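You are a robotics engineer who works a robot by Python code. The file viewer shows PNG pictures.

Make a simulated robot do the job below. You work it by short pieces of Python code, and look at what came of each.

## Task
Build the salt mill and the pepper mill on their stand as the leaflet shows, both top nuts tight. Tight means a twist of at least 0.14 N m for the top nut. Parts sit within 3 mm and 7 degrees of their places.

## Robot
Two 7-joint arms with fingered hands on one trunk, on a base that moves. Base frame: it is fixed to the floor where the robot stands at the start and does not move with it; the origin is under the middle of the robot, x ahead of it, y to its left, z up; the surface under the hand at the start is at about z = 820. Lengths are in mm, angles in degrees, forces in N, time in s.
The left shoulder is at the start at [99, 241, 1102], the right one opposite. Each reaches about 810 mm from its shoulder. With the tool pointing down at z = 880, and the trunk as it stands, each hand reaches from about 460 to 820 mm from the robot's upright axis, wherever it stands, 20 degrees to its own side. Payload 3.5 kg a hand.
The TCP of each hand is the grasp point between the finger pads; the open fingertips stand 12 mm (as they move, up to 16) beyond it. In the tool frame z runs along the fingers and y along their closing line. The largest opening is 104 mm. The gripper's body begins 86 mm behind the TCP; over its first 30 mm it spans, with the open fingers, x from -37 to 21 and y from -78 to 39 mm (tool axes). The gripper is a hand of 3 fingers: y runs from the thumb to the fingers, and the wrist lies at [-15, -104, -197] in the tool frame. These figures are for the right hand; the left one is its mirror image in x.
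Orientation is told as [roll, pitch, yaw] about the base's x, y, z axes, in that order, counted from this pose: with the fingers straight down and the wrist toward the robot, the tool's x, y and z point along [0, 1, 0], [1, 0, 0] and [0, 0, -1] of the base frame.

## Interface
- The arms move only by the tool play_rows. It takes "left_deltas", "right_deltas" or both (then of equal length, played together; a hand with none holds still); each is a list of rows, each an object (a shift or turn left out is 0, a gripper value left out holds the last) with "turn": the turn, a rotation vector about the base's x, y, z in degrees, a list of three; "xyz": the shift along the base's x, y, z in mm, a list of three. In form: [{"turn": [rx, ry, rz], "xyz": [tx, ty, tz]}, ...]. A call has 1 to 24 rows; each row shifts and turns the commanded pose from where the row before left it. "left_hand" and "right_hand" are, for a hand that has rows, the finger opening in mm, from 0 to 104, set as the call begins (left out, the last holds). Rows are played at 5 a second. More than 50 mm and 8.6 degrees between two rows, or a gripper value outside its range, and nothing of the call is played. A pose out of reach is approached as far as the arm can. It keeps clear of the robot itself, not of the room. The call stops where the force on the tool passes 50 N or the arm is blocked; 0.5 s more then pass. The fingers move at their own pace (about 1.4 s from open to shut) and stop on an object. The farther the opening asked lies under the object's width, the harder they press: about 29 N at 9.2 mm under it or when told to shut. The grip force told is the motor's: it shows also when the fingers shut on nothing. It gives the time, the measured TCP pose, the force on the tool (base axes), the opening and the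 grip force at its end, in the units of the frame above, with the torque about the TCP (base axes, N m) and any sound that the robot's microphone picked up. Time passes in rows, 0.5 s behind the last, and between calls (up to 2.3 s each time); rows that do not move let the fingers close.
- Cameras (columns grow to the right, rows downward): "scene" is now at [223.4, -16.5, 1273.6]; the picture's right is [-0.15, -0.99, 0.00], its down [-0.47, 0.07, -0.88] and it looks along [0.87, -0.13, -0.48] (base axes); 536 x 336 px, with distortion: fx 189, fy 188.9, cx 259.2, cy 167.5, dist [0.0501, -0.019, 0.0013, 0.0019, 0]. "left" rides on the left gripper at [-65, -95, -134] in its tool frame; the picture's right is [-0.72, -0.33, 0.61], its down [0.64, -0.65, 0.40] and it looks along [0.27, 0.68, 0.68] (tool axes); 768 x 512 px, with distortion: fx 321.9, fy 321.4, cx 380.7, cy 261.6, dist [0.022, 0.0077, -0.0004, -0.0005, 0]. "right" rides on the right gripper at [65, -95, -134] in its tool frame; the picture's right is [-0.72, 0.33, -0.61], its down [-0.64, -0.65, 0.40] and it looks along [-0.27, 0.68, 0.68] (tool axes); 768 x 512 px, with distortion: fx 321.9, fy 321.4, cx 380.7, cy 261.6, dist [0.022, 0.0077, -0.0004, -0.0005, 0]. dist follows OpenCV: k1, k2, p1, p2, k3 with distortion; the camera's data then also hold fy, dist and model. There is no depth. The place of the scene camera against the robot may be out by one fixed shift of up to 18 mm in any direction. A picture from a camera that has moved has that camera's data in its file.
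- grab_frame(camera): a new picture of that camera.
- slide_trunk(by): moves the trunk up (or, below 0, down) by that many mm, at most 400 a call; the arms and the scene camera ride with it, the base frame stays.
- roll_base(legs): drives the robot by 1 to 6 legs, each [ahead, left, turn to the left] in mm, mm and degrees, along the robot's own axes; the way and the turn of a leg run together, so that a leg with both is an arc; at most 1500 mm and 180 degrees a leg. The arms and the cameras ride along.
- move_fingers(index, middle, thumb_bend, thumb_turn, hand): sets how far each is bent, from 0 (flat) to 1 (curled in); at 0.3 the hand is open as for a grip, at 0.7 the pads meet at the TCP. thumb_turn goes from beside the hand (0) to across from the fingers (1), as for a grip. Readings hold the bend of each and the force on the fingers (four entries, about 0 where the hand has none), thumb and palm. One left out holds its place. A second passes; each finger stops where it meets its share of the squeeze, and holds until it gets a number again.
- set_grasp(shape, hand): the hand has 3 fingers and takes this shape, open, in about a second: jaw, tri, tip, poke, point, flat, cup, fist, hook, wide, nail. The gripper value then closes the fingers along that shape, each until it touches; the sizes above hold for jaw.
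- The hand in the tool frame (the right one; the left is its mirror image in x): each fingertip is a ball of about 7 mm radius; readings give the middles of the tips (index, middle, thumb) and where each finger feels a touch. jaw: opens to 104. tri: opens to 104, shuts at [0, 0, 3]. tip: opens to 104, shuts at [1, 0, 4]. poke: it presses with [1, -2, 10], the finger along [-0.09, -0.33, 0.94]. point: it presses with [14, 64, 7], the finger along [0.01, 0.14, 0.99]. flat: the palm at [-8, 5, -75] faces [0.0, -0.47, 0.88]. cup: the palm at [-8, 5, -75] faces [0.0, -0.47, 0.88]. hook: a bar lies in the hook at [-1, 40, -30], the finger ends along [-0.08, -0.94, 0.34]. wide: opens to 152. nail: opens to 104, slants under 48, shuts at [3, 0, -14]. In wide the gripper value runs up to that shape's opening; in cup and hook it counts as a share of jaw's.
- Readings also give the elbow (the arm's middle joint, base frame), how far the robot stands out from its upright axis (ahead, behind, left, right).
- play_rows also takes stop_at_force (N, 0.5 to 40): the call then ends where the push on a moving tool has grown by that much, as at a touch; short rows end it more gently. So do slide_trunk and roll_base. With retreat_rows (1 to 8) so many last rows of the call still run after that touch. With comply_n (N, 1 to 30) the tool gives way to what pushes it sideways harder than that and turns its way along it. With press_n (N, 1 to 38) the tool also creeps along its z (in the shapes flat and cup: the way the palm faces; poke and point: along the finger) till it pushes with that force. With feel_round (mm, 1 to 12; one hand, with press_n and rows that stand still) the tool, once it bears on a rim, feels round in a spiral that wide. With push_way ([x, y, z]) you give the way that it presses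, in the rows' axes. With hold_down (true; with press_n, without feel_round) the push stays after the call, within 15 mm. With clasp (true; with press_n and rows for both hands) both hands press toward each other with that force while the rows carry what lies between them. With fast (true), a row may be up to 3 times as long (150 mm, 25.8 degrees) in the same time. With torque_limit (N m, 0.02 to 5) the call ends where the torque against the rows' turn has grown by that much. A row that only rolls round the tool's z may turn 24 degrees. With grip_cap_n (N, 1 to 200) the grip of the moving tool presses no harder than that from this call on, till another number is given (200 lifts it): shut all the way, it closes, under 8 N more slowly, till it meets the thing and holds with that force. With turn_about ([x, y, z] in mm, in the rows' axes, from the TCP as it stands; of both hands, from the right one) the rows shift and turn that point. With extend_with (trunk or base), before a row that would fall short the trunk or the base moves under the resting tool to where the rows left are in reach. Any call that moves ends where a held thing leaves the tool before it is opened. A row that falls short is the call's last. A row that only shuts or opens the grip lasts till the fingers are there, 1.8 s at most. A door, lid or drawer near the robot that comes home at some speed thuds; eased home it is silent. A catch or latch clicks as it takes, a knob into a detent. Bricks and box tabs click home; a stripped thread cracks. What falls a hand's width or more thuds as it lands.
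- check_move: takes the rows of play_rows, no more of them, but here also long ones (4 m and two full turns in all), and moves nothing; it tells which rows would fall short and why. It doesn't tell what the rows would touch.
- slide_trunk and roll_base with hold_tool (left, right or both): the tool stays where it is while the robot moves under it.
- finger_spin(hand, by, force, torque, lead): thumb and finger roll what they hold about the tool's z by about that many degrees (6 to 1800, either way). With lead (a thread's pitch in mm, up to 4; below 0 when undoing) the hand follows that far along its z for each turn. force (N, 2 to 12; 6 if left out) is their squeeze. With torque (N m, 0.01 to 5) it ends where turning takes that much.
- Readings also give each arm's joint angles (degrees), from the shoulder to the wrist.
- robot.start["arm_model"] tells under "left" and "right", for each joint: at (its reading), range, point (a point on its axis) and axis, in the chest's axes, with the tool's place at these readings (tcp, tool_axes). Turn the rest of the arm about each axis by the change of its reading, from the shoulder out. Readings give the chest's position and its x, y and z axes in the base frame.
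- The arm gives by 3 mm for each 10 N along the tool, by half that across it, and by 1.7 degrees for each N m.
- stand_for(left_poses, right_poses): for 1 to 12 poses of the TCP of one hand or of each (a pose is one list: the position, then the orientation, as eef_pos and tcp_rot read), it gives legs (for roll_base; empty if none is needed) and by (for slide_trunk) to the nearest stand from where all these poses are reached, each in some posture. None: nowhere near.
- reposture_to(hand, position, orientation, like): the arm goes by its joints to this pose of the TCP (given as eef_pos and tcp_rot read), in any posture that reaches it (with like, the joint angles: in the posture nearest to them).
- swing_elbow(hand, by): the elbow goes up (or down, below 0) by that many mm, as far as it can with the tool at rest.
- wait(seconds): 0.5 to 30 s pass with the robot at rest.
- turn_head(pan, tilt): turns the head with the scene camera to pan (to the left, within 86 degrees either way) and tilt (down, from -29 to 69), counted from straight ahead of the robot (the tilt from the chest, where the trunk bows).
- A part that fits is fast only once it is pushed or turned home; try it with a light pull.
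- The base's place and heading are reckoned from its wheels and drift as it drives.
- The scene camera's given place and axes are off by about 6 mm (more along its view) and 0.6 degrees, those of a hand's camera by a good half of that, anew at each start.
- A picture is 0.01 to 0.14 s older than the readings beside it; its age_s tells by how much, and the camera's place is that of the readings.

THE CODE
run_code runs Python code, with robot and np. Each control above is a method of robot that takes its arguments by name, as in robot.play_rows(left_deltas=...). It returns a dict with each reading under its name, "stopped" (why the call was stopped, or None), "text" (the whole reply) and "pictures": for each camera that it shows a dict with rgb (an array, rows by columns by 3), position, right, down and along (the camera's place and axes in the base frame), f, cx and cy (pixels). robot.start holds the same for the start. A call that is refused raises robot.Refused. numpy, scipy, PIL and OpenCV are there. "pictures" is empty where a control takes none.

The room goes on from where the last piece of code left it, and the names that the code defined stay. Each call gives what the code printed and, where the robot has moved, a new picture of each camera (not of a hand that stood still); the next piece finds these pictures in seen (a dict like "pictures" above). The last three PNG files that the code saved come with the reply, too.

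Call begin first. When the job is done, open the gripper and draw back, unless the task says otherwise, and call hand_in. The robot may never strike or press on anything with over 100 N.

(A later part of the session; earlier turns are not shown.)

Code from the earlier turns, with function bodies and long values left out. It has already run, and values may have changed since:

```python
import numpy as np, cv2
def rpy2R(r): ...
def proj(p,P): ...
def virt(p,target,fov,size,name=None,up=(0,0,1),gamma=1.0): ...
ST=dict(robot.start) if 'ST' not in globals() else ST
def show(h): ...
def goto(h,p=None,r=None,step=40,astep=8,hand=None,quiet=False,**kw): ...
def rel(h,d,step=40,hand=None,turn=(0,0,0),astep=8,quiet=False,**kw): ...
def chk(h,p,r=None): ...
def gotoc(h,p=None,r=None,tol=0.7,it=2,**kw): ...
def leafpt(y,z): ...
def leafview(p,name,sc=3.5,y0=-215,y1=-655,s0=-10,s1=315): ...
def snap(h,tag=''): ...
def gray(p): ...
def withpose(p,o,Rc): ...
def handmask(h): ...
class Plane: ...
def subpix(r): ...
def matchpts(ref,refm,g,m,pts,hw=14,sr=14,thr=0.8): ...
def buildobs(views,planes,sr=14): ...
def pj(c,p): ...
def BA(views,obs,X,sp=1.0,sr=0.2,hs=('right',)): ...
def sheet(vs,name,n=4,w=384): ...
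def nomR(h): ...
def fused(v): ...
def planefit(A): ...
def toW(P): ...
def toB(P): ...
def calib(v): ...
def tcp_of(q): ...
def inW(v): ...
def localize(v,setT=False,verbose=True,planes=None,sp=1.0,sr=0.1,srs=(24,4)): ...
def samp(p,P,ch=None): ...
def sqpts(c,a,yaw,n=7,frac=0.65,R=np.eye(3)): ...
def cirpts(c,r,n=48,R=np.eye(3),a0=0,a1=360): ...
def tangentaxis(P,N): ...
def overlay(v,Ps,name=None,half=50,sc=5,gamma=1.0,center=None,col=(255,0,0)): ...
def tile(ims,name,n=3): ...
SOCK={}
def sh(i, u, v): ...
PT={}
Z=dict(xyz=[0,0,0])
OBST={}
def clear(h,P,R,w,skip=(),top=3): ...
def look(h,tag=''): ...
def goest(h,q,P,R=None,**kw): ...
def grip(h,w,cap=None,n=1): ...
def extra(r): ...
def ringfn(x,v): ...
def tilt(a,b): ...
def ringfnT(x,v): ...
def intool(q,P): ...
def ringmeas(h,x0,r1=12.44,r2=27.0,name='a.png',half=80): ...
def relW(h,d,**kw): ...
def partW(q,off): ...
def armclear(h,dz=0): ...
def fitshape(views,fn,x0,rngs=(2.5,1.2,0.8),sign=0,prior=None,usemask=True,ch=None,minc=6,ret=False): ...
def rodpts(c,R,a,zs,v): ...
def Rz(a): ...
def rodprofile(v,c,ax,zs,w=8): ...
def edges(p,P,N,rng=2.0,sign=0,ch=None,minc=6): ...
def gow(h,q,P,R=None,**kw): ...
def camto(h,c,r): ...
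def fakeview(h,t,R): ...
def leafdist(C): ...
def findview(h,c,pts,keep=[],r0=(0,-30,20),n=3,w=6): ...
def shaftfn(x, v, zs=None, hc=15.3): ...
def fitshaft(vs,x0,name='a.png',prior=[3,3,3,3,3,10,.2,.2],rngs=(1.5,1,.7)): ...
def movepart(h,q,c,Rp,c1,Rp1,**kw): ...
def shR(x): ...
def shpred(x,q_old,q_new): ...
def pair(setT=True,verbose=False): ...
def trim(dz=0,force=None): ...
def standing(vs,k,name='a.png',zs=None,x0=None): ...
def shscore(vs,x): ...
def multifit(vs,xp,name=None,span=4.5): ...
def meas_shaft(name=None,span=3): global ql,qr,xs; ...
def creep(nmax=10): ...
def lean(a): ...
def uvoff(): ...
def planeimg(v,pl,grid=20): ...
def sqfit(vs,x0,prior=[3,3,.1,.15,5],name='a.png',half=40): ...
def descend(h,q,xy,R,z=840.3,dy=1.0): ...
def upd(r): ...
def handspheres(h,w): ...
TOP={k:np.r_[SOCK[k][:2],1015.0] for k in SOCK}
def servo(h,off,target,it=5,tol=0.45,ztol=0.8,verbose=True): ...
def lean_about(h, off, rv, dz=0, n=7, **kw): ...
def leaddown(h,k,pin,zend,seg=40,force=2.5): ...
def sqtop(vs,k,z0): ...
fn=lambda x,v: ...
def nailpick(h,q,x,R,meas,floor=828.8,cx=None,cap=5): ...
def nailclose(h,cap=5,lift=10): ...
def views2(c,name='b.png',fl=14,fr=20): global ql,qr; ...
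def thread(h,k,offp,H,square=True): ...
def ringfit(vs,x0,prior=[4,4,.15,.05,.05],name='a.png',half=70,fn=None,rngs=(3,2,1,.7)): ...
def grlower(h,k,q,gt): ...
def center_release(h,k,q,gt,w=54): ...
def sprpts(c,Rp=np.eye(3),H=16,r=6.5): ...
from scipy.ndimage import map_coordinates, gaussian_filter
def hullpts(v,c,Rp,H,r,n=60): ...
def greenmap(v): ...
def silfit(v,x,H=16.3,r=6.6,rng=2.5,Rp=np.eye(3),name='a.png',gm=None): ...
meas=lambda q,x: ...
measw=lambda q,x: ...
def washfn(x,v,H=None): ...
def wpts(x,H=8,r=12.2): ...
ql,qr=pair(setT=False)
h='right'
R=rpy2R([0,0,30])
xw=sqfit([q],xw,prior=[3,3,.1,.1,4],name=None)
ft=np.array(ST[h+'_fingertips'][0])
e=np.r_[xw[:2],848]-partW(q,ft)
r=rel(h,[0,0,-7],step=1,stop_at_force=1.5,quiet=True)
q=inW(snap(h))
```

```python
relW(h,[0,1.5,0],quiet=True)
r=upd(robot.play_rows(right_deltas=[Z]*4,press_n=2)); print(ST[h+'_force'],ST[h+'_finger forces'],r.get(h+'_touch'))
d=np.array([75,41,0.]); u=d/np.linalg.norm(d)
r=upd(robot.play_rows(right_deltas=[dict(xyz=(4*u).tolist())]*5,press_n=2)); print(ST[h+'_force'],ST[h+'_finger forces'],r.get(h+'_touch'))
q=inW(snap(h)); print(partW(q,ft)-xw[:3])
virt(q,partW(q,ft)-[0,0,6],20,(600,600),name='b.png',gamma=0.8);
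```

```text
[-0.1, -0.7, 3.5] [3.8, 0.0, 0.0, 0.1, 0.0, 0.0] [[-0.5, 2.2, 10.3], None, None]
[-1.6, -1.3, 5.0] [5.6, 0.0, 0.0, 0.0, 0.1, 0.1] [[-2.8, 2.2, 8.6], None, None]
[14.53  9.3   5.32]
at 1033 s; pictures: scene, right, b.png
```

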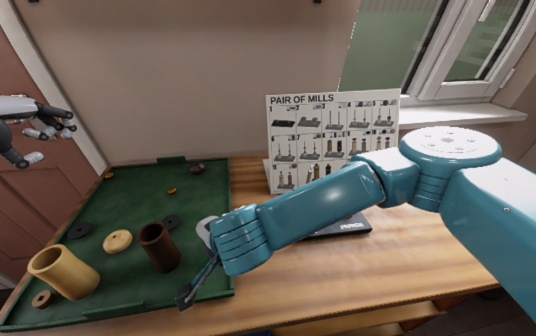

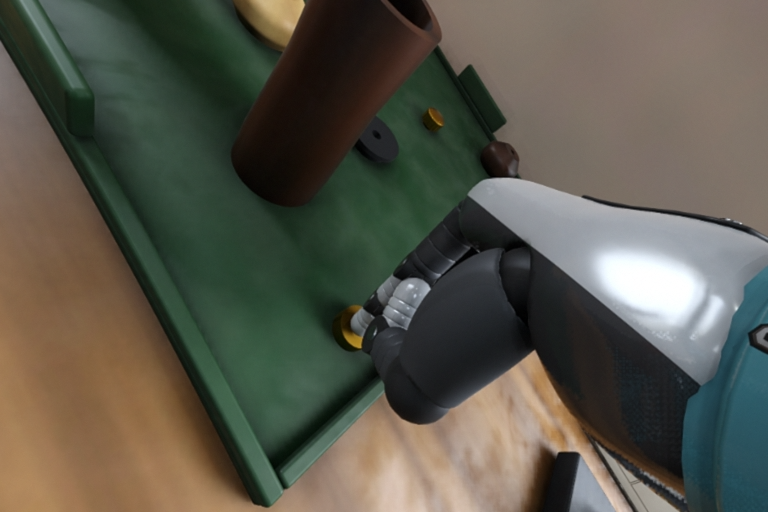

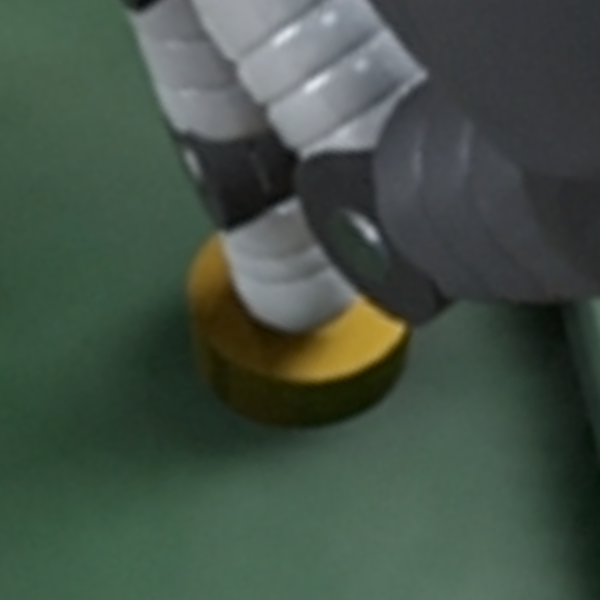

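```python
r=upd(robot.play_rows(right_deltas=[dict(xyz=(4*u).tolist())]*16,press_n=2)); print(ST[h+'_force'],ST[h+'_finger forces'],r.get(h+'_touch'))
q=inW(snap(h)); c=partW(q,ft); print(c)
rel(h,[0,0,10],step=3,quiet=True); rel(h,[0,0,50],step=15,quiet=True)
upd(robot.set_grasp(shape='nail',hand=h)); grip(h,36,n=2)
q=inW(snap(h)); xw=sqfit([q],[c[0],c[1],836.8,6.4,43],prior=[4,4,.1,.1,15]); print(armclear(h),armclear(h,-80)); show(h)
```

```text
[-1.4, -0.6, 5.4] [5.1, 0.0, 0.1, 0.1, 0.1, 0.1] [[0.0, -2.8, 8.1], None, None]
[697.43 -46.36 840.08]
grip 35.6 gf 0.0 ff [0.0, 0.0, 0.0, 0.0, 0.0, 0.0] F [-0.5, 0.1, 0.1] [[1.7, 23.4, -14.7], [-7.9, -4.2, -47.0], [1.1, -27.3, -14.5]]
sq [694.88 -46.09 836.8    6.42  36.23] 0.09 9
([(104, 'shS'), (120, 'shP')], array([ 609.68, -391.82, 1127.46])) ([(74, 'shS'), (92, 'bodyD')], array([ 609.68, -391.82, 1079.46]))
right t 1043.8 pos [698.5, -44.6, 901.7] rot [0.1, 0.0, 30.5] F [-0.1, -0.4, -0.1] T [0.03, -0.02, -0.01] w 35.6 gf 0.1 J [104.2, 7.3, -96.2, 101.9, 55.8, -69.7, 72.8]
at 1044 s; pictures: scene, right, a.png
```

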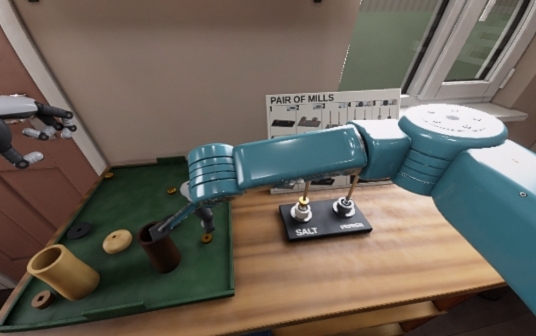

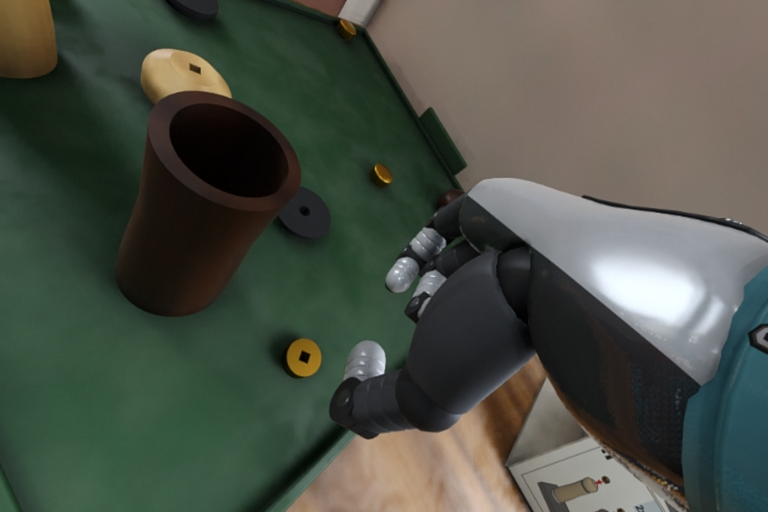

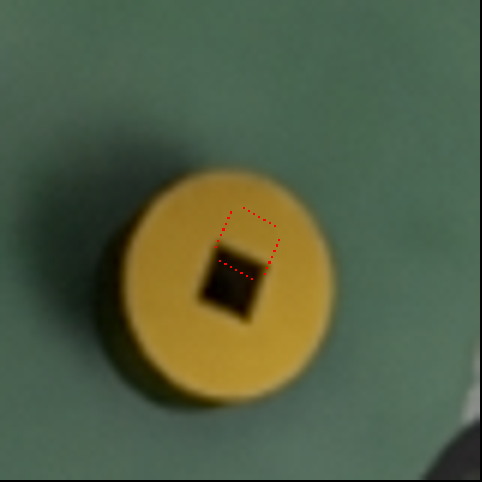

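```python
def holeinit(v,x,rng=7,half=2.2,ro=7):
    g=v['rgb'].astype(float).mean(2); best=[]
    a=np.linspace(0,2*np.pi,12,endpoint=False); ci=np.vstack([np.c_[half*np.cos(a),half*np.sin(a),0*a],[[0,0,0]]]); co=np.c_[ro*np.cos(a),ro*np.sin(a),0*a]
    for dx in np.arange(-rng,rng+.1,.7):
        for dy in np.arange(-rng,rng+.1,.7):
            c=np.array(x[:3],float)+[dx,dy,0]
            f=lambda P: map_coordinates(g,np.array(proj(v,P+c))[:,::-1].T,order=1)
            best.append((np.percentile(f(co),20)-np.percentile(f(ci),80),dx,dy))
    s,dx,dy=max(best); x=np.array(x,float); x[:2]+=[dx,dy]; return x
xw=sqfit([q],holeinit(q,[xw[0],xw[1],836.8,6.4,42]),prior=[4,4,.1,.1,15])
ya=9+(xw[4]-4); print(ya); R=rpy2R([0,0,ya]); P=np.r_[xw[:2],822]
print(clear(h,P,R,34,skip=('washA',)),str(chk(h,toB(P),[0,0,ya]))[:100])
```

```text
sq [691.27 -48.97 836.8    6.44  41.02] 0.069 28
46.01687395591996
[(33.0, 'discA', 2), (38.2, 'bodyD', 16), (131.0, 'headL', 2)] every row is in reach
right fingertips at the last pose, as now bent (base frame): [[706.0, -27.0, 8
at 1044 s; pictures: scene, a.png
```

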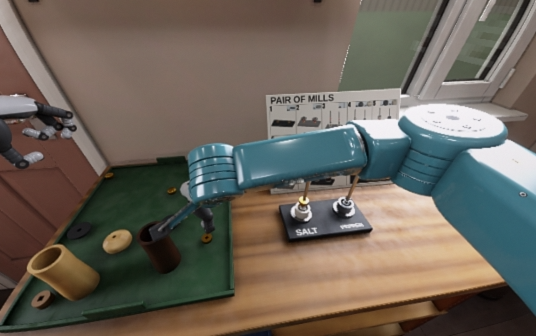

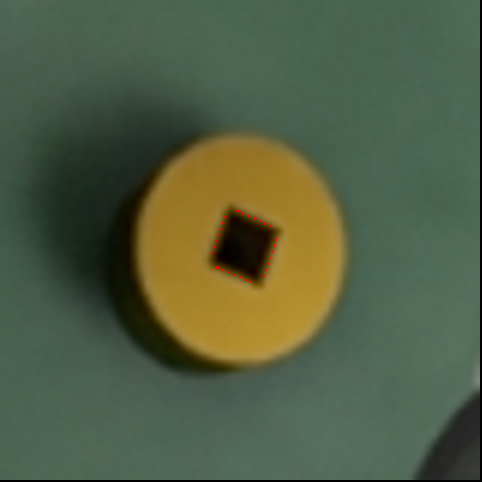

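```python
gow(h,q,np.r_[xw[:2],880],R,step=8,astep=3,stop_at_force=3); q=inW(snap(h)); print(armclear(h),armclear(h,-58))
measw=lambda q,x:sqfit([q],holeinit(q,x,rng=3),prior=[4,4,.1,.1,4])
xw=measw(q,xw)
qd,xw=nailpick(h,q,xw,R,measw,cx=2.0); print(ST[h+'_finger forces'],armclear(h))
nailclose(h,cap=5,lift=12)
q=inW(snap(h)); offw=intool(qd,xw)
x2=sqfit([q],holeinit(q,np.r_[partW(q,offw),6.5,xw[4]],rng=3),prior=[3,3,.1,.1,5],name=None)
tile([overlay(qd,[wpts(xw)],half=40,sc=7,gamma=0.6),overlay(q,[wpts(x2)],half=40,sc=7,gamma=0.6)],'a.png',2); print(intool(q,x2))
```

```text
([(88, 'shS'), (111, 'shP')], array([ 608.3 , -408.21, 1113.56])) ([(67, 'shS'), (92, 'shP')], array([ 608.3 , -408.21, 1078.76]))
sq [692.14 -49.54 836.8    6.47  40.26] 0.044 28
sq [692.71 -49.06 836.81   6.55  40.31] 0.046 28
tool [1.17 0.75 7.12]
sq [691.52 -48.74 836.81   6.6   39.94] 0.056 28
tool [  3.04  -0.58 -11.75]
sq [692.94 -48.7  836.81   6.63  40.12] 0.073 28
tool [  1.89   0.67 -10.93]
[1.1, -1.3, 2.6] [[5.5, 21.3, -7.0], None, [0.8, -26.2, -7.2]]
sq [691.8  -48.3  836.81   6.64  40.39] 0.054 28
down tool [  2.06   0.39 -15.61] -7.594766621176859
[3.1, 0.1, 0.1, 0.1, 0.6, 0.0] ([(67, 'shS'), (92, 'shP')], array([ 607.2 , -407.31, 1075.66]))
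22.2 [3.1, 0.0, 0.0, 0.0, 1.1, 0.0] [[5.6, 13.1, -10.2], None, [2.6, -13.1, -15.4]]
19.4 [4.7, 0.0, 0.1, 0.0, 4.8, 0.0] [[1.6, 11.0, -13.0], None, [2.3, -12.1, -14.7]]
sq [690.83 -48.51 847.22   6.55  40.67] 0.083 28
[  2.11   0.07 -15.62]
at 1056 s; pictures: scene, right, a.png
```

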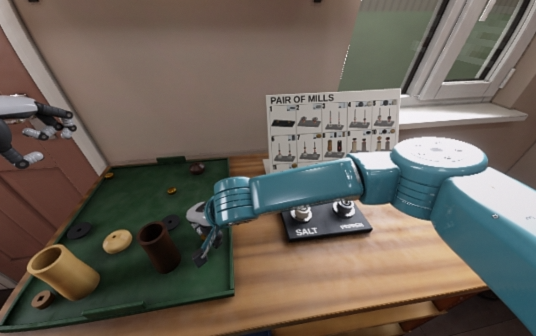

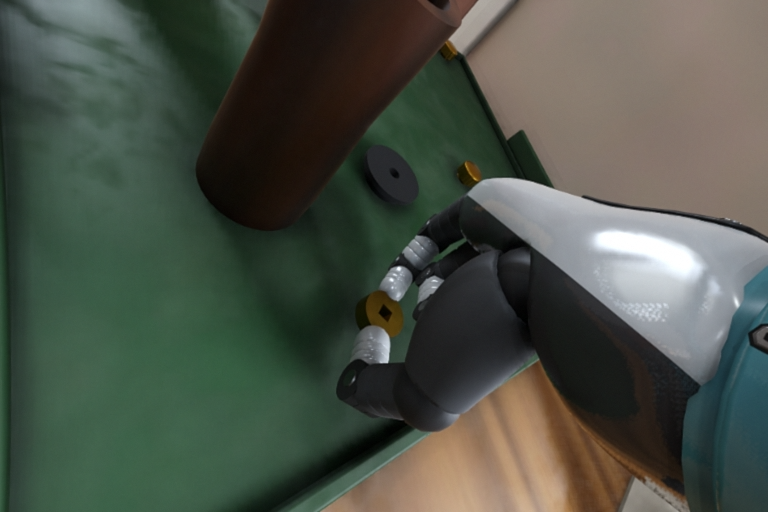

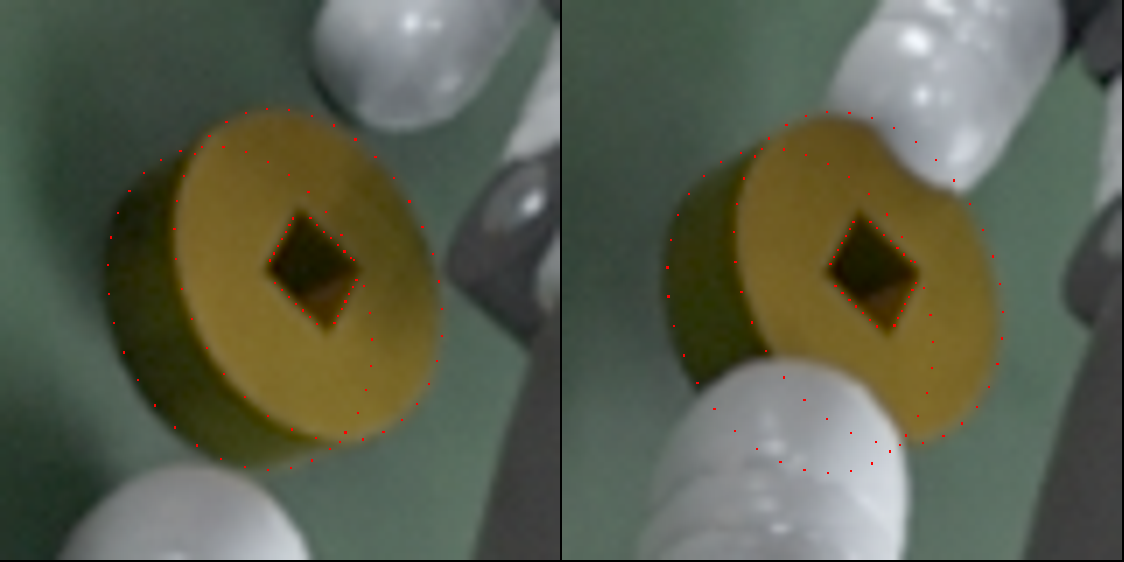

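```python
OBST.pop('washA',None); offw=intool(q,x2)
rel(h,[0,-5,40],step=8,quiet=True); rel(h,[25,-30,180],step=20,quiet=True)
R=rpy2R([0,0,9.5]); q=inW(snap(h)); gow(h,q,TOP['pepper']+[0,0,52]-R@offw,R,step=20,astep=3); show(h)
PoL=np.array([724,-140,1012.]); print(str(chk('left',toB(PoL),[0,-40,-40]))[:100])
goto('left',toB(PoL)+[0,80,45],[0,-35,-35],step=25,astep=4,quiet=True)
goto('left',toB(PoL),[0,-40,-40],step=15,astep=4,stop_at_force=4)
q=servo(h,offw,TOP['pepper']+[0,0,8+4],tol=0.7,ztol=1.2)
ql,qr=pair(setT=False)
x2=sqfit([qr],holeinit(qr,np.r_[partW(qr,offw),6.5,3],rng=2),prior=[3,3,.1,.1,5],name=None); print(intool(qr,x2))
tile([overlay(v,[wpts(x2,r=12.1)],half=hf,sc=s_,gamma=0.7) for v,hf,s_ in ((qr,40,7),(ql,28,10))],'a.png',2)
standing([ql,qr],'pepper',name=None,zs=np.linspace(50,135,30))
views2(TOP['pepper']+[0,0,0],fl=10,fr=20)
```

```text
right t 1064.7 pos [745.8, -413.0, 1051.0] rot [0.2, -0.1, 9.8] F [0.3, 0.1, -1.2] T [0.03, 0.04, 0.04] w 18.3 gf 5.4 J [117.9, 64.3, -84.8, 113.5, 80.4, -77.1, 41.6]
every row is in reach
left fingertips at the last pose, as now bent (base frame): [[734.0, -145.0, 1
left t 1071.4 pos [723.7, -136.6, 1014.4] rot [-0.3, -39.8, -40.2] F [0.1, 0.7, 0.1] T [0.0, 0.02, 0.0] w 41.5 gf 0.1 J [87.1, 42.4, -78.6, 132.1, 17.1, -51.6, 68.3]
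err [ -1.81   0.57 -40.21] rot [ 0.06 -0.03  9.57] True
err [ 1.78 -1.05  1.82] rot [ 0.06 -0.03  9.56] True
err [ 0.42 -0.61 -0.1 ] rot [ 0.05 -0.04  9.58] True
sq [ 740.07 -414.8  1027.04    6.45    2.01] 0.213 23
[  2.1   -0.94 -15.62]
pepper [ 741.44 -415.37    0.08   -0.02    1.84    5.67] 0.115 178 top [ 741.39 -415.58 1014.19]
at 1077 s; pictures: scene, right, left, a.png, b.png
```

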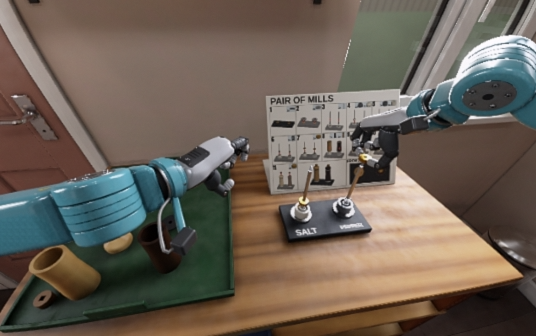

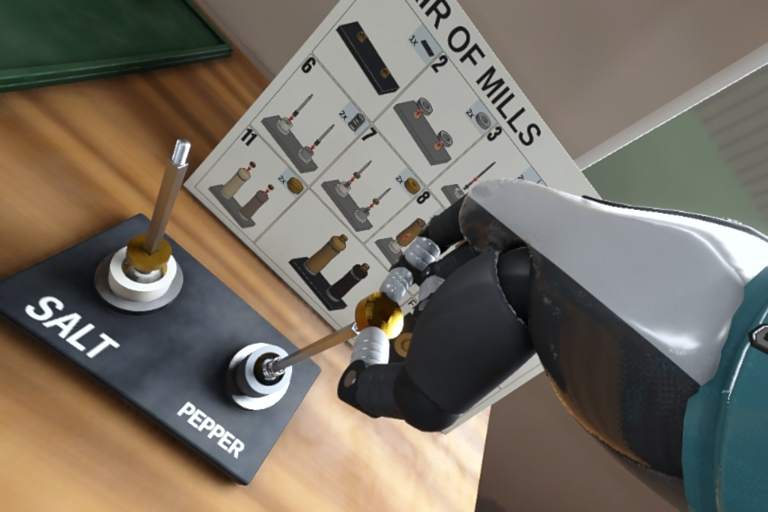

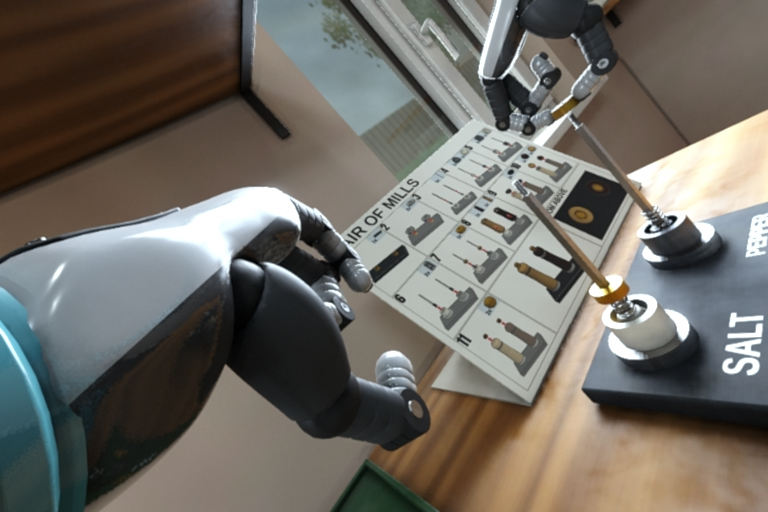

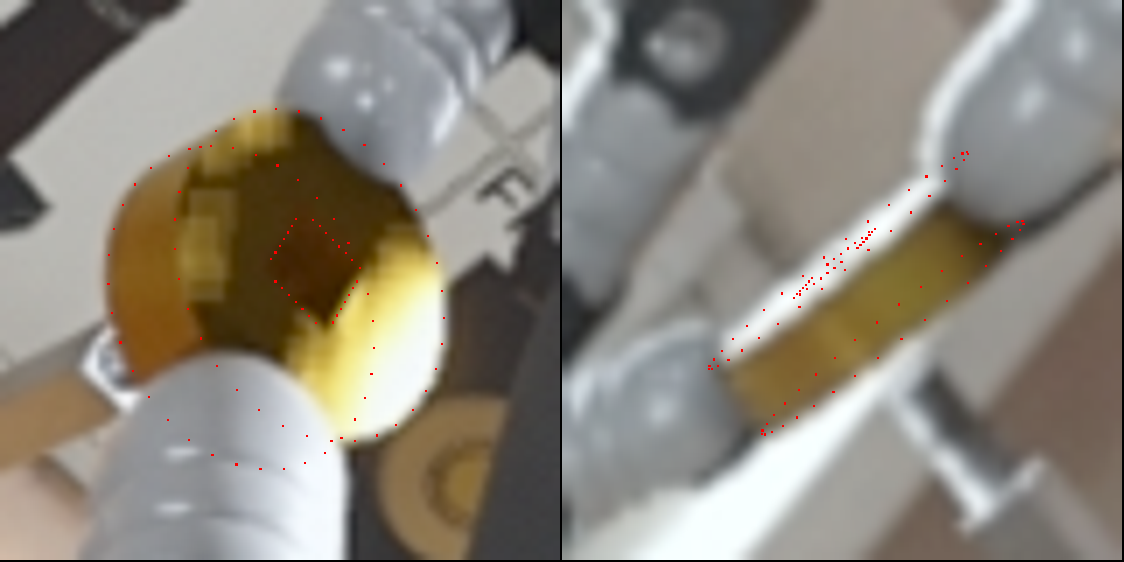

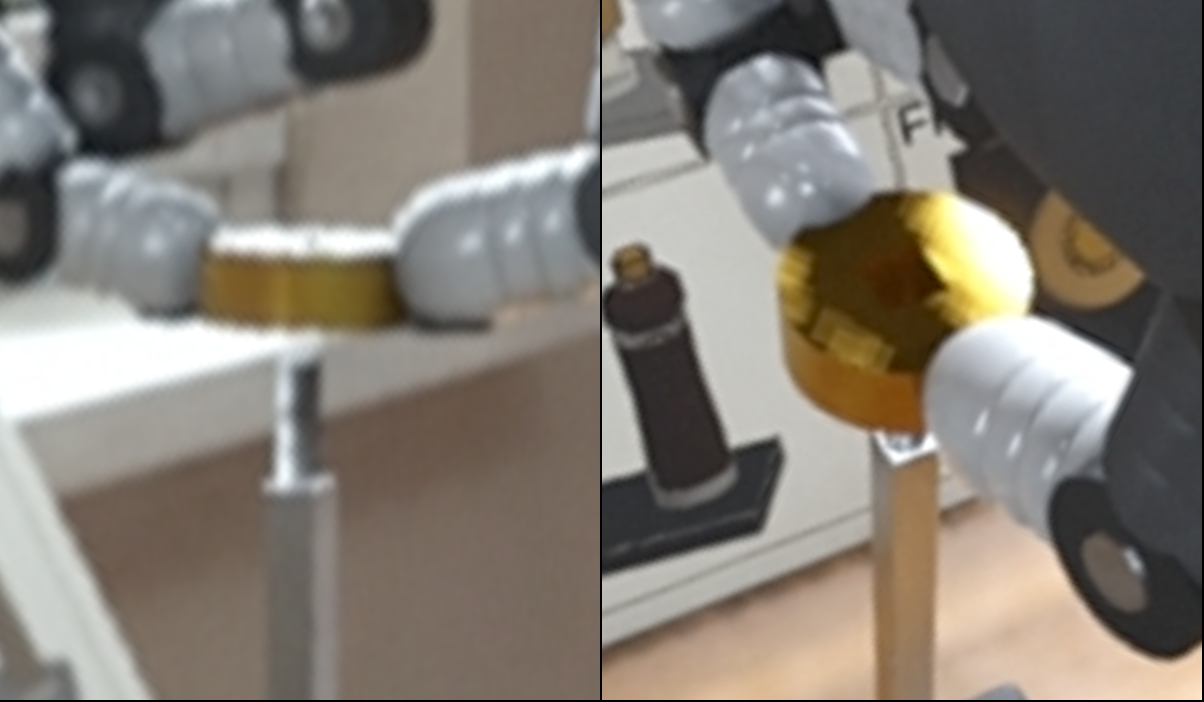

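```python
offw=np.array([2.1,-0.35,-15.6])
rel(h,[0,0,0],turn=(0,0,-1),quiet=True)
res=thread(h,'pepper',offw,8); print(res)
views2(TOP['pepper']+[0,0,-10],fl=10,fr=20); print(ST[h+'_force'],ST[h+'_touch'],ST[h+'_finger forces'],partW(qr,offw)-TOP['pepper'])
```

```text
err [ 0.8  -0.55 -2.44] rot [ 0.06 -0.04  8.57] True
err [ 0.73 -1.57 -0.33] rot [ 0.04 -0.03  8.57] True
err [-0.14 -0.38  0.85] rot [ 0.05 -0.05  8.55] True
err [-0.26 -0.38 -0.16] rot [ 0.06 -0.03  8.57] True
err [-1.23  0.89 -9.66] rot [ 0.05 -0.03  8.56] True
err [-0.41  0.04  0.56] rot [ 0.06 -0.04  8.57] True
err [ 0.55 -0.07  0.57] rot [ 0.05 -0.03  8.56] True
err [ 0.49 -0.01 -0.34] rot [ 0.06 -0.04  8.57] True
err [-0.5  -0.01  0.82] rot [ 0.05 -0.03  8.57] True
ok
[-0.7, -0.6, -1.3] [[2.5, 11.3, -11.8], None, [1.9, -13.3, -14.9]] [6.0, 0.0, 0.1, 0.0, 6.1, 0.0] [  0.79  -0.14 -10.74]
at 1089 s; pictures: scene, right, b.png
```

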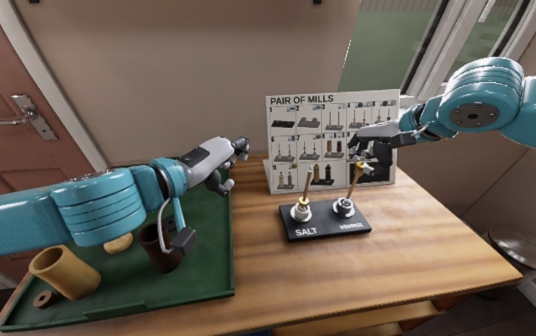

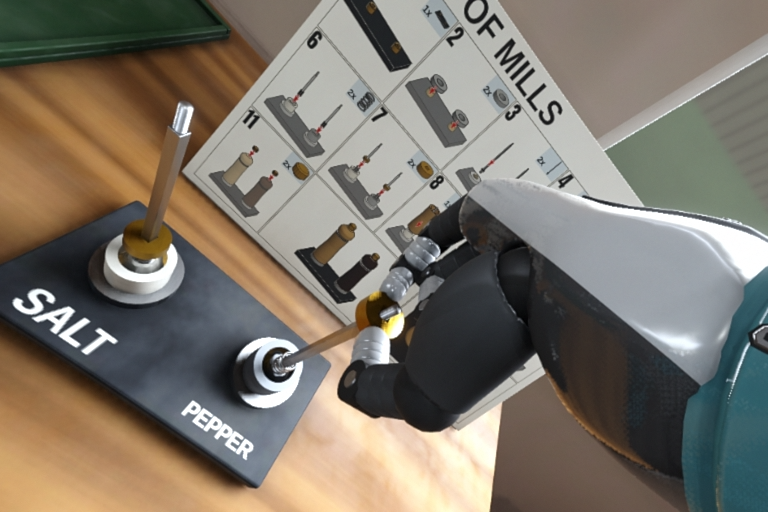

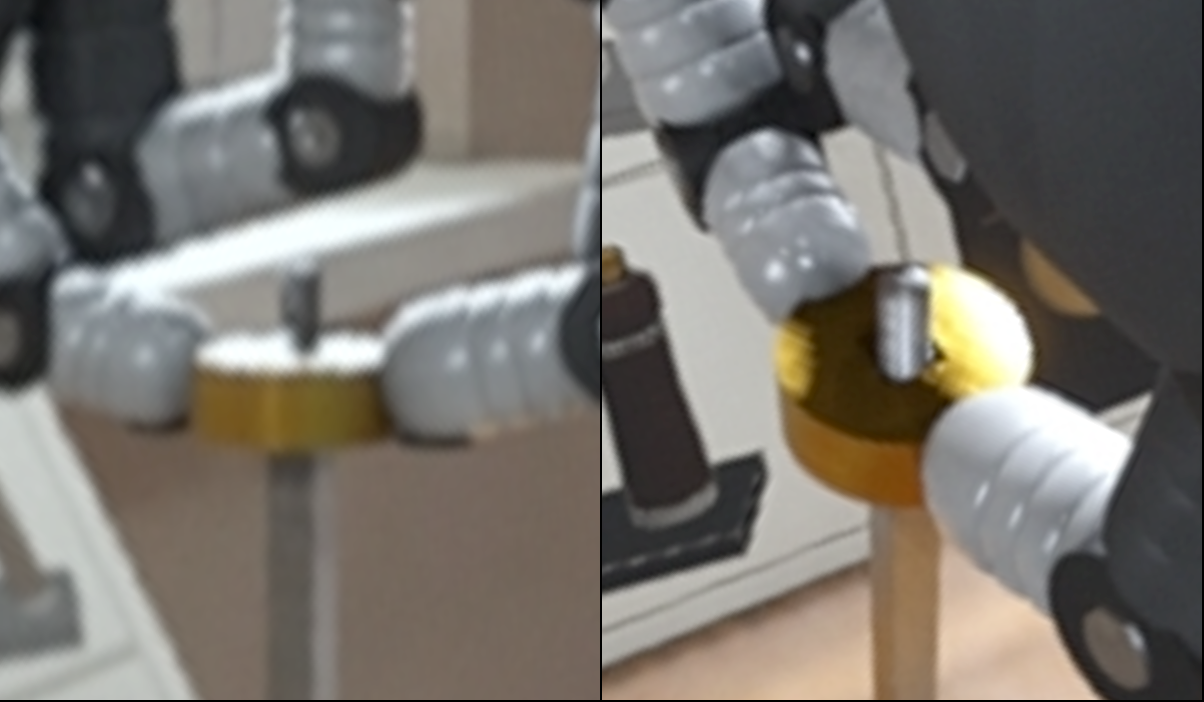

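```python
pw=np.array([2.1,-0.4,-13.7])
r=rel(h,[0,0,-9],step=1.5,stop_at_force=2,quiet=True)
q=localize(snap(h),verbose=False); ax=tcp_of(q)[1][:,1]
lean_about(h,pw,30*ax,dz=-5,n=15,stop_at_force=3); lean_about(h,pw,-4*ax,n=3); show(h); print(armclear(h),armclear(h,-90))
views2(TOP['pepper']+[0,0,-25],fl=10,fr=22,name='a.png')
ok=leaddown(h,'pepper',pw,904,seg=30,force=2.5); print(ok)
views2(np.r_[SOCK['pepper'][:2],895],fl=12,fr=25); print(ST[h+'_force'],ST[h+'_touch'],ST[h+'_finger forces'])
```

```text
right t 1097.5 pos [741.5, -406.1, 973.4] rot [26.2, -0.1, 9.0] F [-0.8, 0.1, 0.3] T [0.01, 0.04, -0.01] w 18.2 gf 4.9 J [100.7, 75.0, -84.8, 111.3, 93.7, -49.9, 36.0]
([(136, 'shP'), (220, 'shS')], array([ 411.78, -666.6 , 1121.97])) ([(91, 'shP'), (157, 'spP')], array([ 411.78, -666.6 , 1067.97]))
pin [ -0.99   1.39 986.36] [-0.1, 1.1, 0.6] True
pin [ -0.32  -0.61 957.3 ] [0.5, -0.5, -1.3] True
pin [  0.74   0.16 926.15] [1.0, -0.7, -0.4] True
pin [ -0.22   0.32 904.07] [-0.3, -0.4, 0.0] True
True
[-0.4, -0.9, -0.3] [[1.5, 11.4, -13.0], None, [1.5, -12.0, -13.8]] [5.2, 0.0, 0.1, 0.1, 5.0, 0.1]
at 1107 s; pictures: scene, right, a.png, b.png
```

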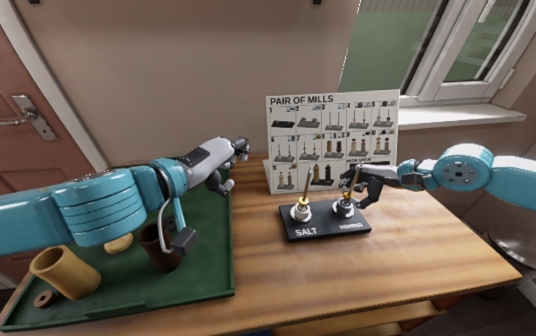

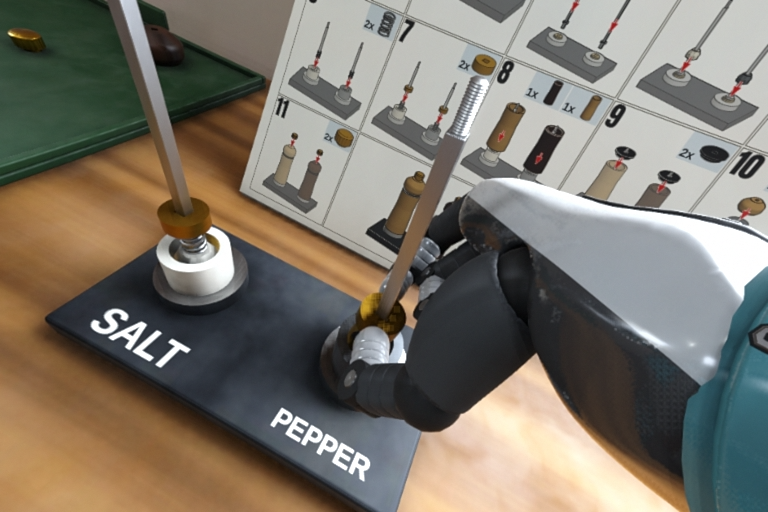

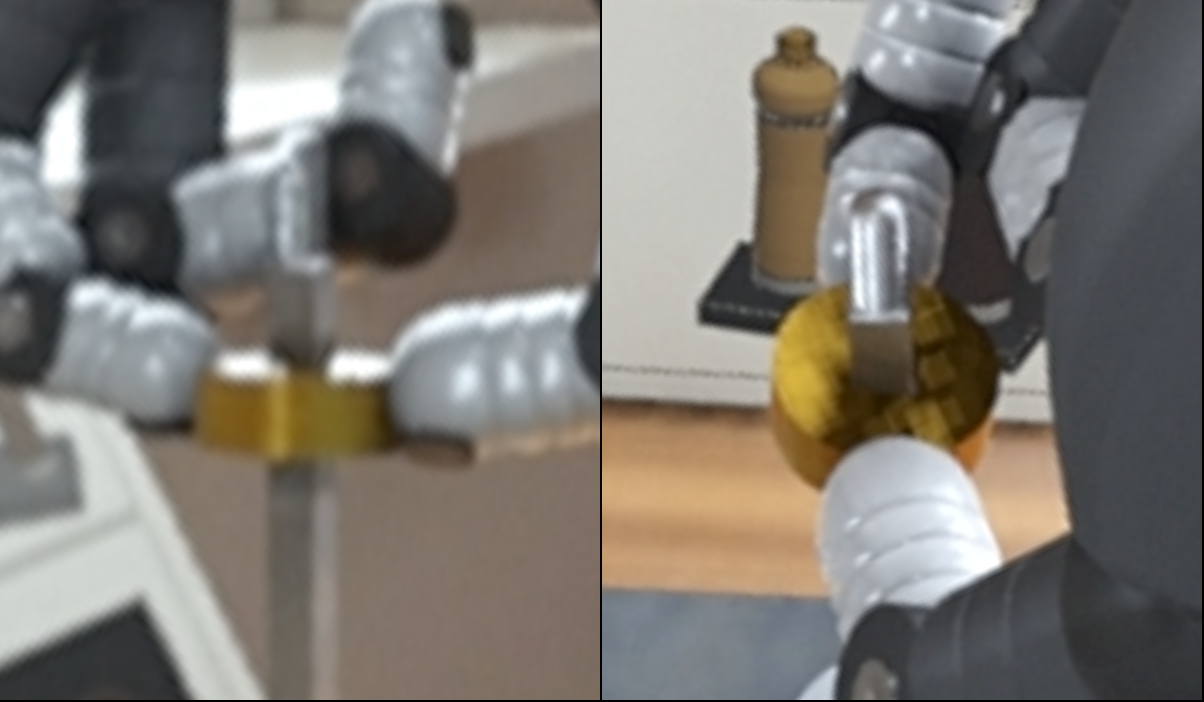

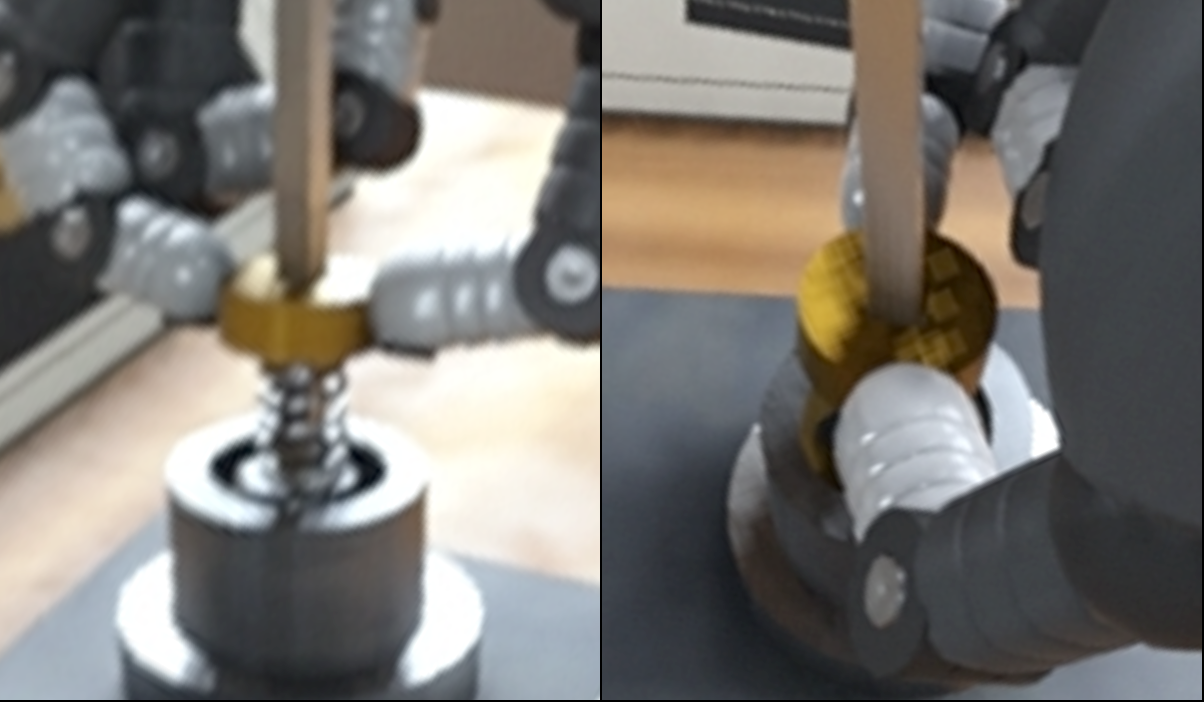

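```python
grip(h,42,n=3)
rel(h,[0,-3,30],step=6,stop_at_force=3,quiet=True)
rel(h,[0,-4,135],step=15,stop_at_force=4); OBST['spP']=(741.5,-415.2,12.5,903)
ql,qr=pair(setT=False)
tile([virt(ql,np.r_[SOCK[k][:2],885],f_,(500,600),gamma=0.8)['rgb'] for k,f_ in (('salt',17),('pepper',13))],'b.png',2)
for k in ('salt','pepper'):
    g=ringfit([ql,qr],np.r_[SOCK[k][:2],876.7,13.1,19],name=None); print(k,g[:2]-SOCK[k][:2]); PT['gr_'+k]=g
goto('left',[720,-20,1070],[0,-35,-35],step=25,astep=4,quiet=True)
goto('left',[740,430,1080],[0,-20,-10],step=30,astep=4)
am=robot.start['arm_model']['right']; print(am['range'])
for P,r_ in (([741,-415,1125],[0,0,10]),([741,-415,1125],[0,0,30]),([734,-295,1125],[0,0,30]),([647,31,925],[0,0,40]),([613,190,925],[0,0,50])): print(P,str(chk(h,toB(P),r_))[:160].replace('\n',' '))
```

```text
grip 42.9 gf 0.1 ff [0.1, 0.0, 0.0, 0.1, 0.0, 0.1] F [0.1, 0.0, -0.1] [[0.5, 28.1, -13.5], [-9.2, -4.1, -46.9], [1.2, -29.5, -15.4]]
right t 1116.6 pos [742.2, -414.4, 1057.5] rot [26.2, 0.1, 9.0] F [0.2, -0.9, -0.2] T [-0.02, 0.02, -0.01] w 42.9 gf 0.1 J [110.5, 73.1, -80.7, 106.8, 101.0, -62.1, 35.1]
ring [ 733.43 -295.85  876.57   13.06   19.14] 0.176 118
salt [-0.61 -0.31]
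ring [ 741.46 -414.51  876.56   13.07   19.09] 0.196 108
pepper [-0.05  0.7 ]
left t 1122.2 pos [738.1, 432.9, 1076.9] rot [-0.2, -20.2, -10.0] F [-0.3, -0.1, -0.6] T [0.01, -0.01, 0.02] w 41.5 gf 0.1 J [97.6, 90.6, -64.6, 81.4, 107.1, -57.1, -22.6]
[[-66.0, 170.0], [-23.0, 147.0], [-147.0, 147.0], [2.0, 144.0], [-164.0, 164.0], [-115.0, 115.0], [-172.0, 172.0]]
[741, -415, 1125] every row is in reach right fingertips at the last pose, as now bent (base frame): [[771.0, -406.0, 1138.0], [741.0, -421.0, 1171.0], [715.0, -416.0, 1139.0]]
[741, -415, 1125] every row is in reach right fingertips at the last pose, as now bent (base frame): [[767.0, -397.0, 1138.0], [744.0, -422.0, 1171.0], [718.0, -425.0, 1139.0]]
[734, -295, 1125] every row is in reach right fingertips at the last pose, as now bent (base frame): [[760.0, -277.0, 1138.0], [737.0, -302.0, 1171.0], [710.0, -305.0, 1139.0]]
[647, 31, 925] every row is in reach right fingertips at the last pose, as now bent (base frame): [[668.0, 52.0, 938.0], [650.0, 24.0, 971.0], [624.0, 16.0, 939.0]]
[613, 190, 925] right hand would fall short: row 8 (row 8: joint 2 at its end (1 is at the shoulder); short by 57.0 mm and 4.0 degrees; no clear posture reaches the last pose f
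at 1122 s; pictures: scene, right, left, b.png
```

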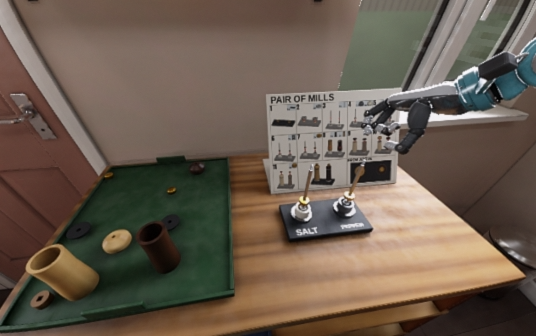

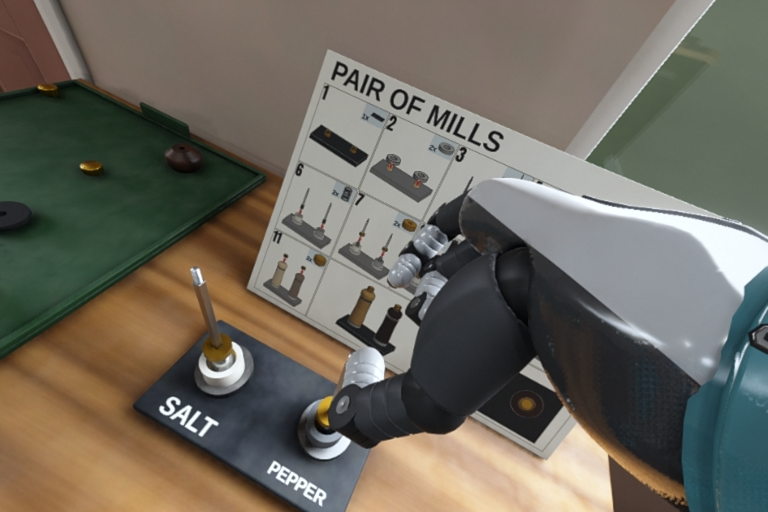

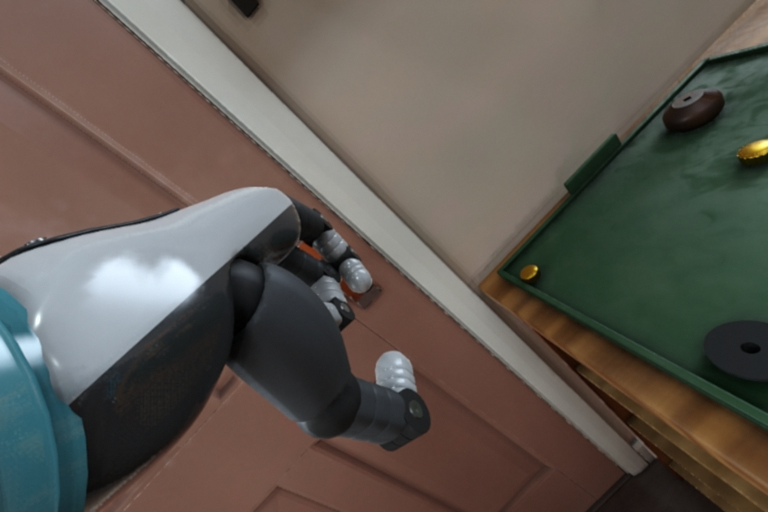

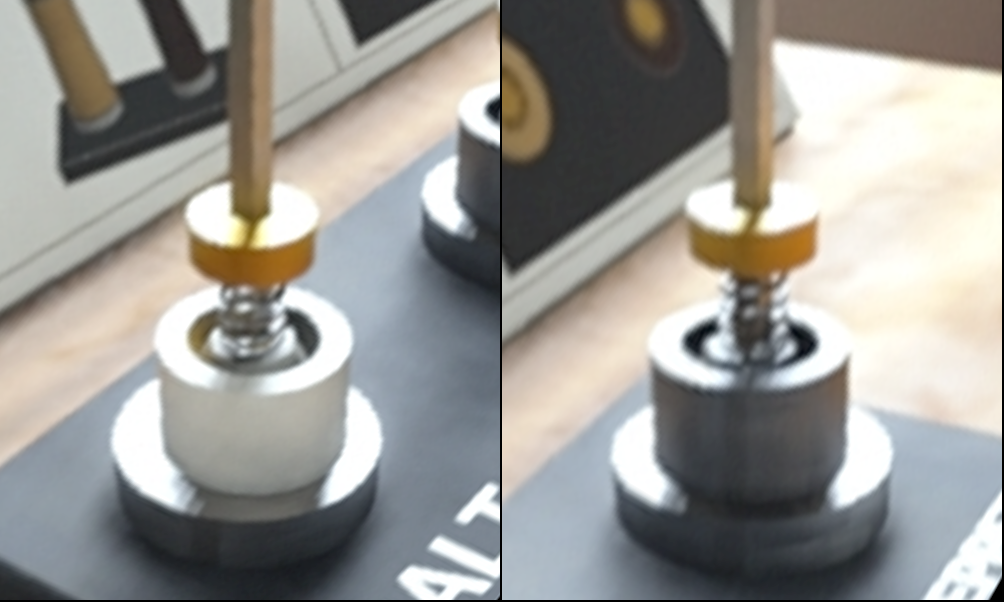

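```python
h='right'
rel(h,[0,0,25],quiet=True)
goto(h,[745,-200,1085],[0,0,35],step=25,astep=4,quiet=True)
upd(robot.set_grasp(shape='tri',hand=h)); grip(h,90,n=2); grip(h,68,cap=10,n=2)
q=localize(snap(h),setT=True)
R=rpy2R([0,0,35]); gow(h,q,[762,31,1010],R,step=25); qa=inW(snap(h)); print(qa['position']); show(h)
virt(qa,[647,31,900],26,(700,700),name='b.png',up=(1,0,0),gamma=0.45);
```

```text
grip 88.7 gf 0.1 ff [0.1, 0.0, 0.0, 0.1, 0.1, 0.0] F [-0.1, -0.2, -0.1] [[8.7, 51.7, 4.1], [-8.7, 51.6, 3.8], [-0.1, -53.4, 3.3]]
grip 68.5 gf 0.0 ff [0.0, 0.0, 0.0, 0.0, 0.0, 0.1] F [0.4, 0.5, 0.4] [[7.8, 40.3, 4.3], [-8.7, 41.7, 3.5], [-0.6, -41.7, 2.3]]
loc right n 48 med 0.04 d [ 0.64 -0.64 -0.01 -0.02 -0.    0.02]
[ 646.06   30.13 1142.97]
right t 1132.2 pos [758.3, 35.6, 1011.4] rot [-0.2, -0.2, 35.3] F [0.5, 0.2, 0.1] T [-0.02, -0.01, 0.0] w 68.1 gf 0.0 J [115.6, -9.6, -90.0, 66.7, 77.1, -66.3, 46.7]
at 1132 s; pictures: scene, right, b.png
```

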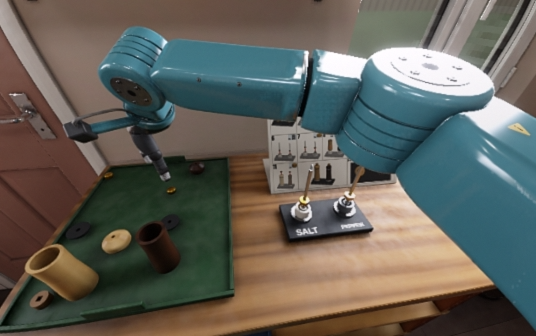

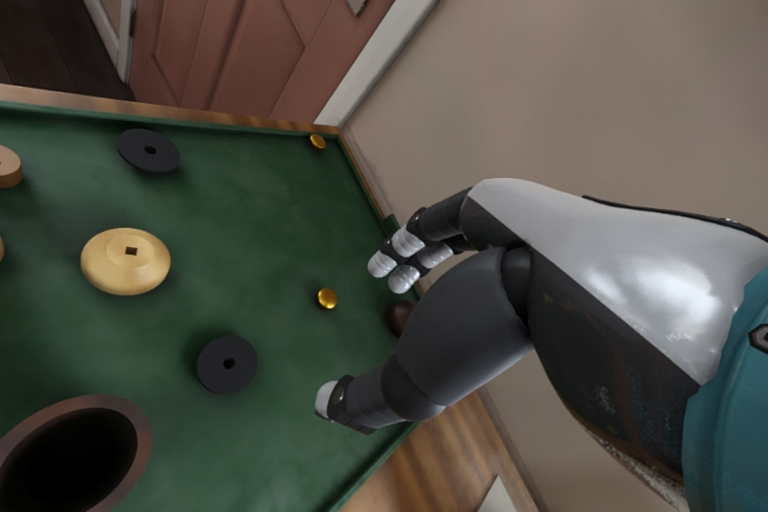

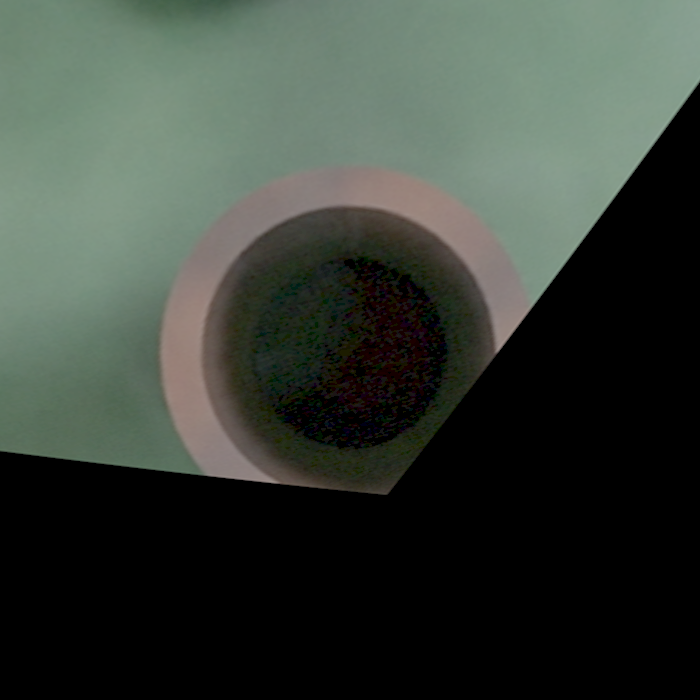

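```python
b=ringfit([qa],[647.2,31.3,941,19.6,25],prior=[4,4,.2,.1,.1],name=None)
gow(h,qa,np.r_[b[:2],990],R,step=15); q=inW(snap(h)); b=ringfit([q],b,prior=[4,4,.2,.1,.1],name=None,half=90); print(armclear(h),armclear(h,-64))
gow(h,q,np.r_[b[:2],958],R,step=8,stop_at_force=3); q=inW(snap(h)); b=ringfit([q],b,prior=[4,4,.2,.1,.1],name=None); print(intool(q,b))
gow(h,q,np.r_[b[:2],926.5],R,step=5,stop_at_force=2.5)
for i in range(3):
    q=inW(snap(h)); b=ringfit([q],b,prior=[4,4,.2,.1,.1],half=90); t=intool(q,b)-[0,0,-14.5]; print(t)
    if abs(t[0])<0.8 and abs(t[1])<1.2 and abs(t[2])<1.5: break
    if i<2: relW(h,0.8*R@t,quiet=True)
show(h); print(ST[h+'_finger forces'],armclear(h))
```

```text
ring [646.45  31.06 940.99  19.6   24.99] 0.059 42
ring [647.11  30.9  941.08  19.62  25.13] 0.1 68
([(183, 'shS'), (204, 'shP')], array([ 592.6 , -322.66, 1204.9 ])) ([(147, 'bodyD'), (151, 'shS')], array([ 592.6 , -322.66, 1166.5 ]))
ring [646.69  31.18 941.04  19.59  25.09] 0.078 62
[-1.73 -1.04 16.48]
ring [646.23  30.63 940.98  19.59  25.02] 0.115 48
[-0.63  1.05 -0.22]
right t 1139.5 pos [644.9, 33.5, 925.8] rot [0.0, 0.0, 35.2] F [0.5, 0.0, -0.4] T [0.0, -0.02, 0.01] w 68.1 gf 0.0 J [107.1, -6.8, -93.3, 96.1, 59.3, -73.1, 74.5]
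[0.0, 0.1, 0.1, 0.0, 0.0, 0.0] ([(130, 'shS'), (147, 'bodyD')], array([ 601.81, -320.6 , 1142.2 ]))
at 1140 s; pictures: scene, right, a.png
```

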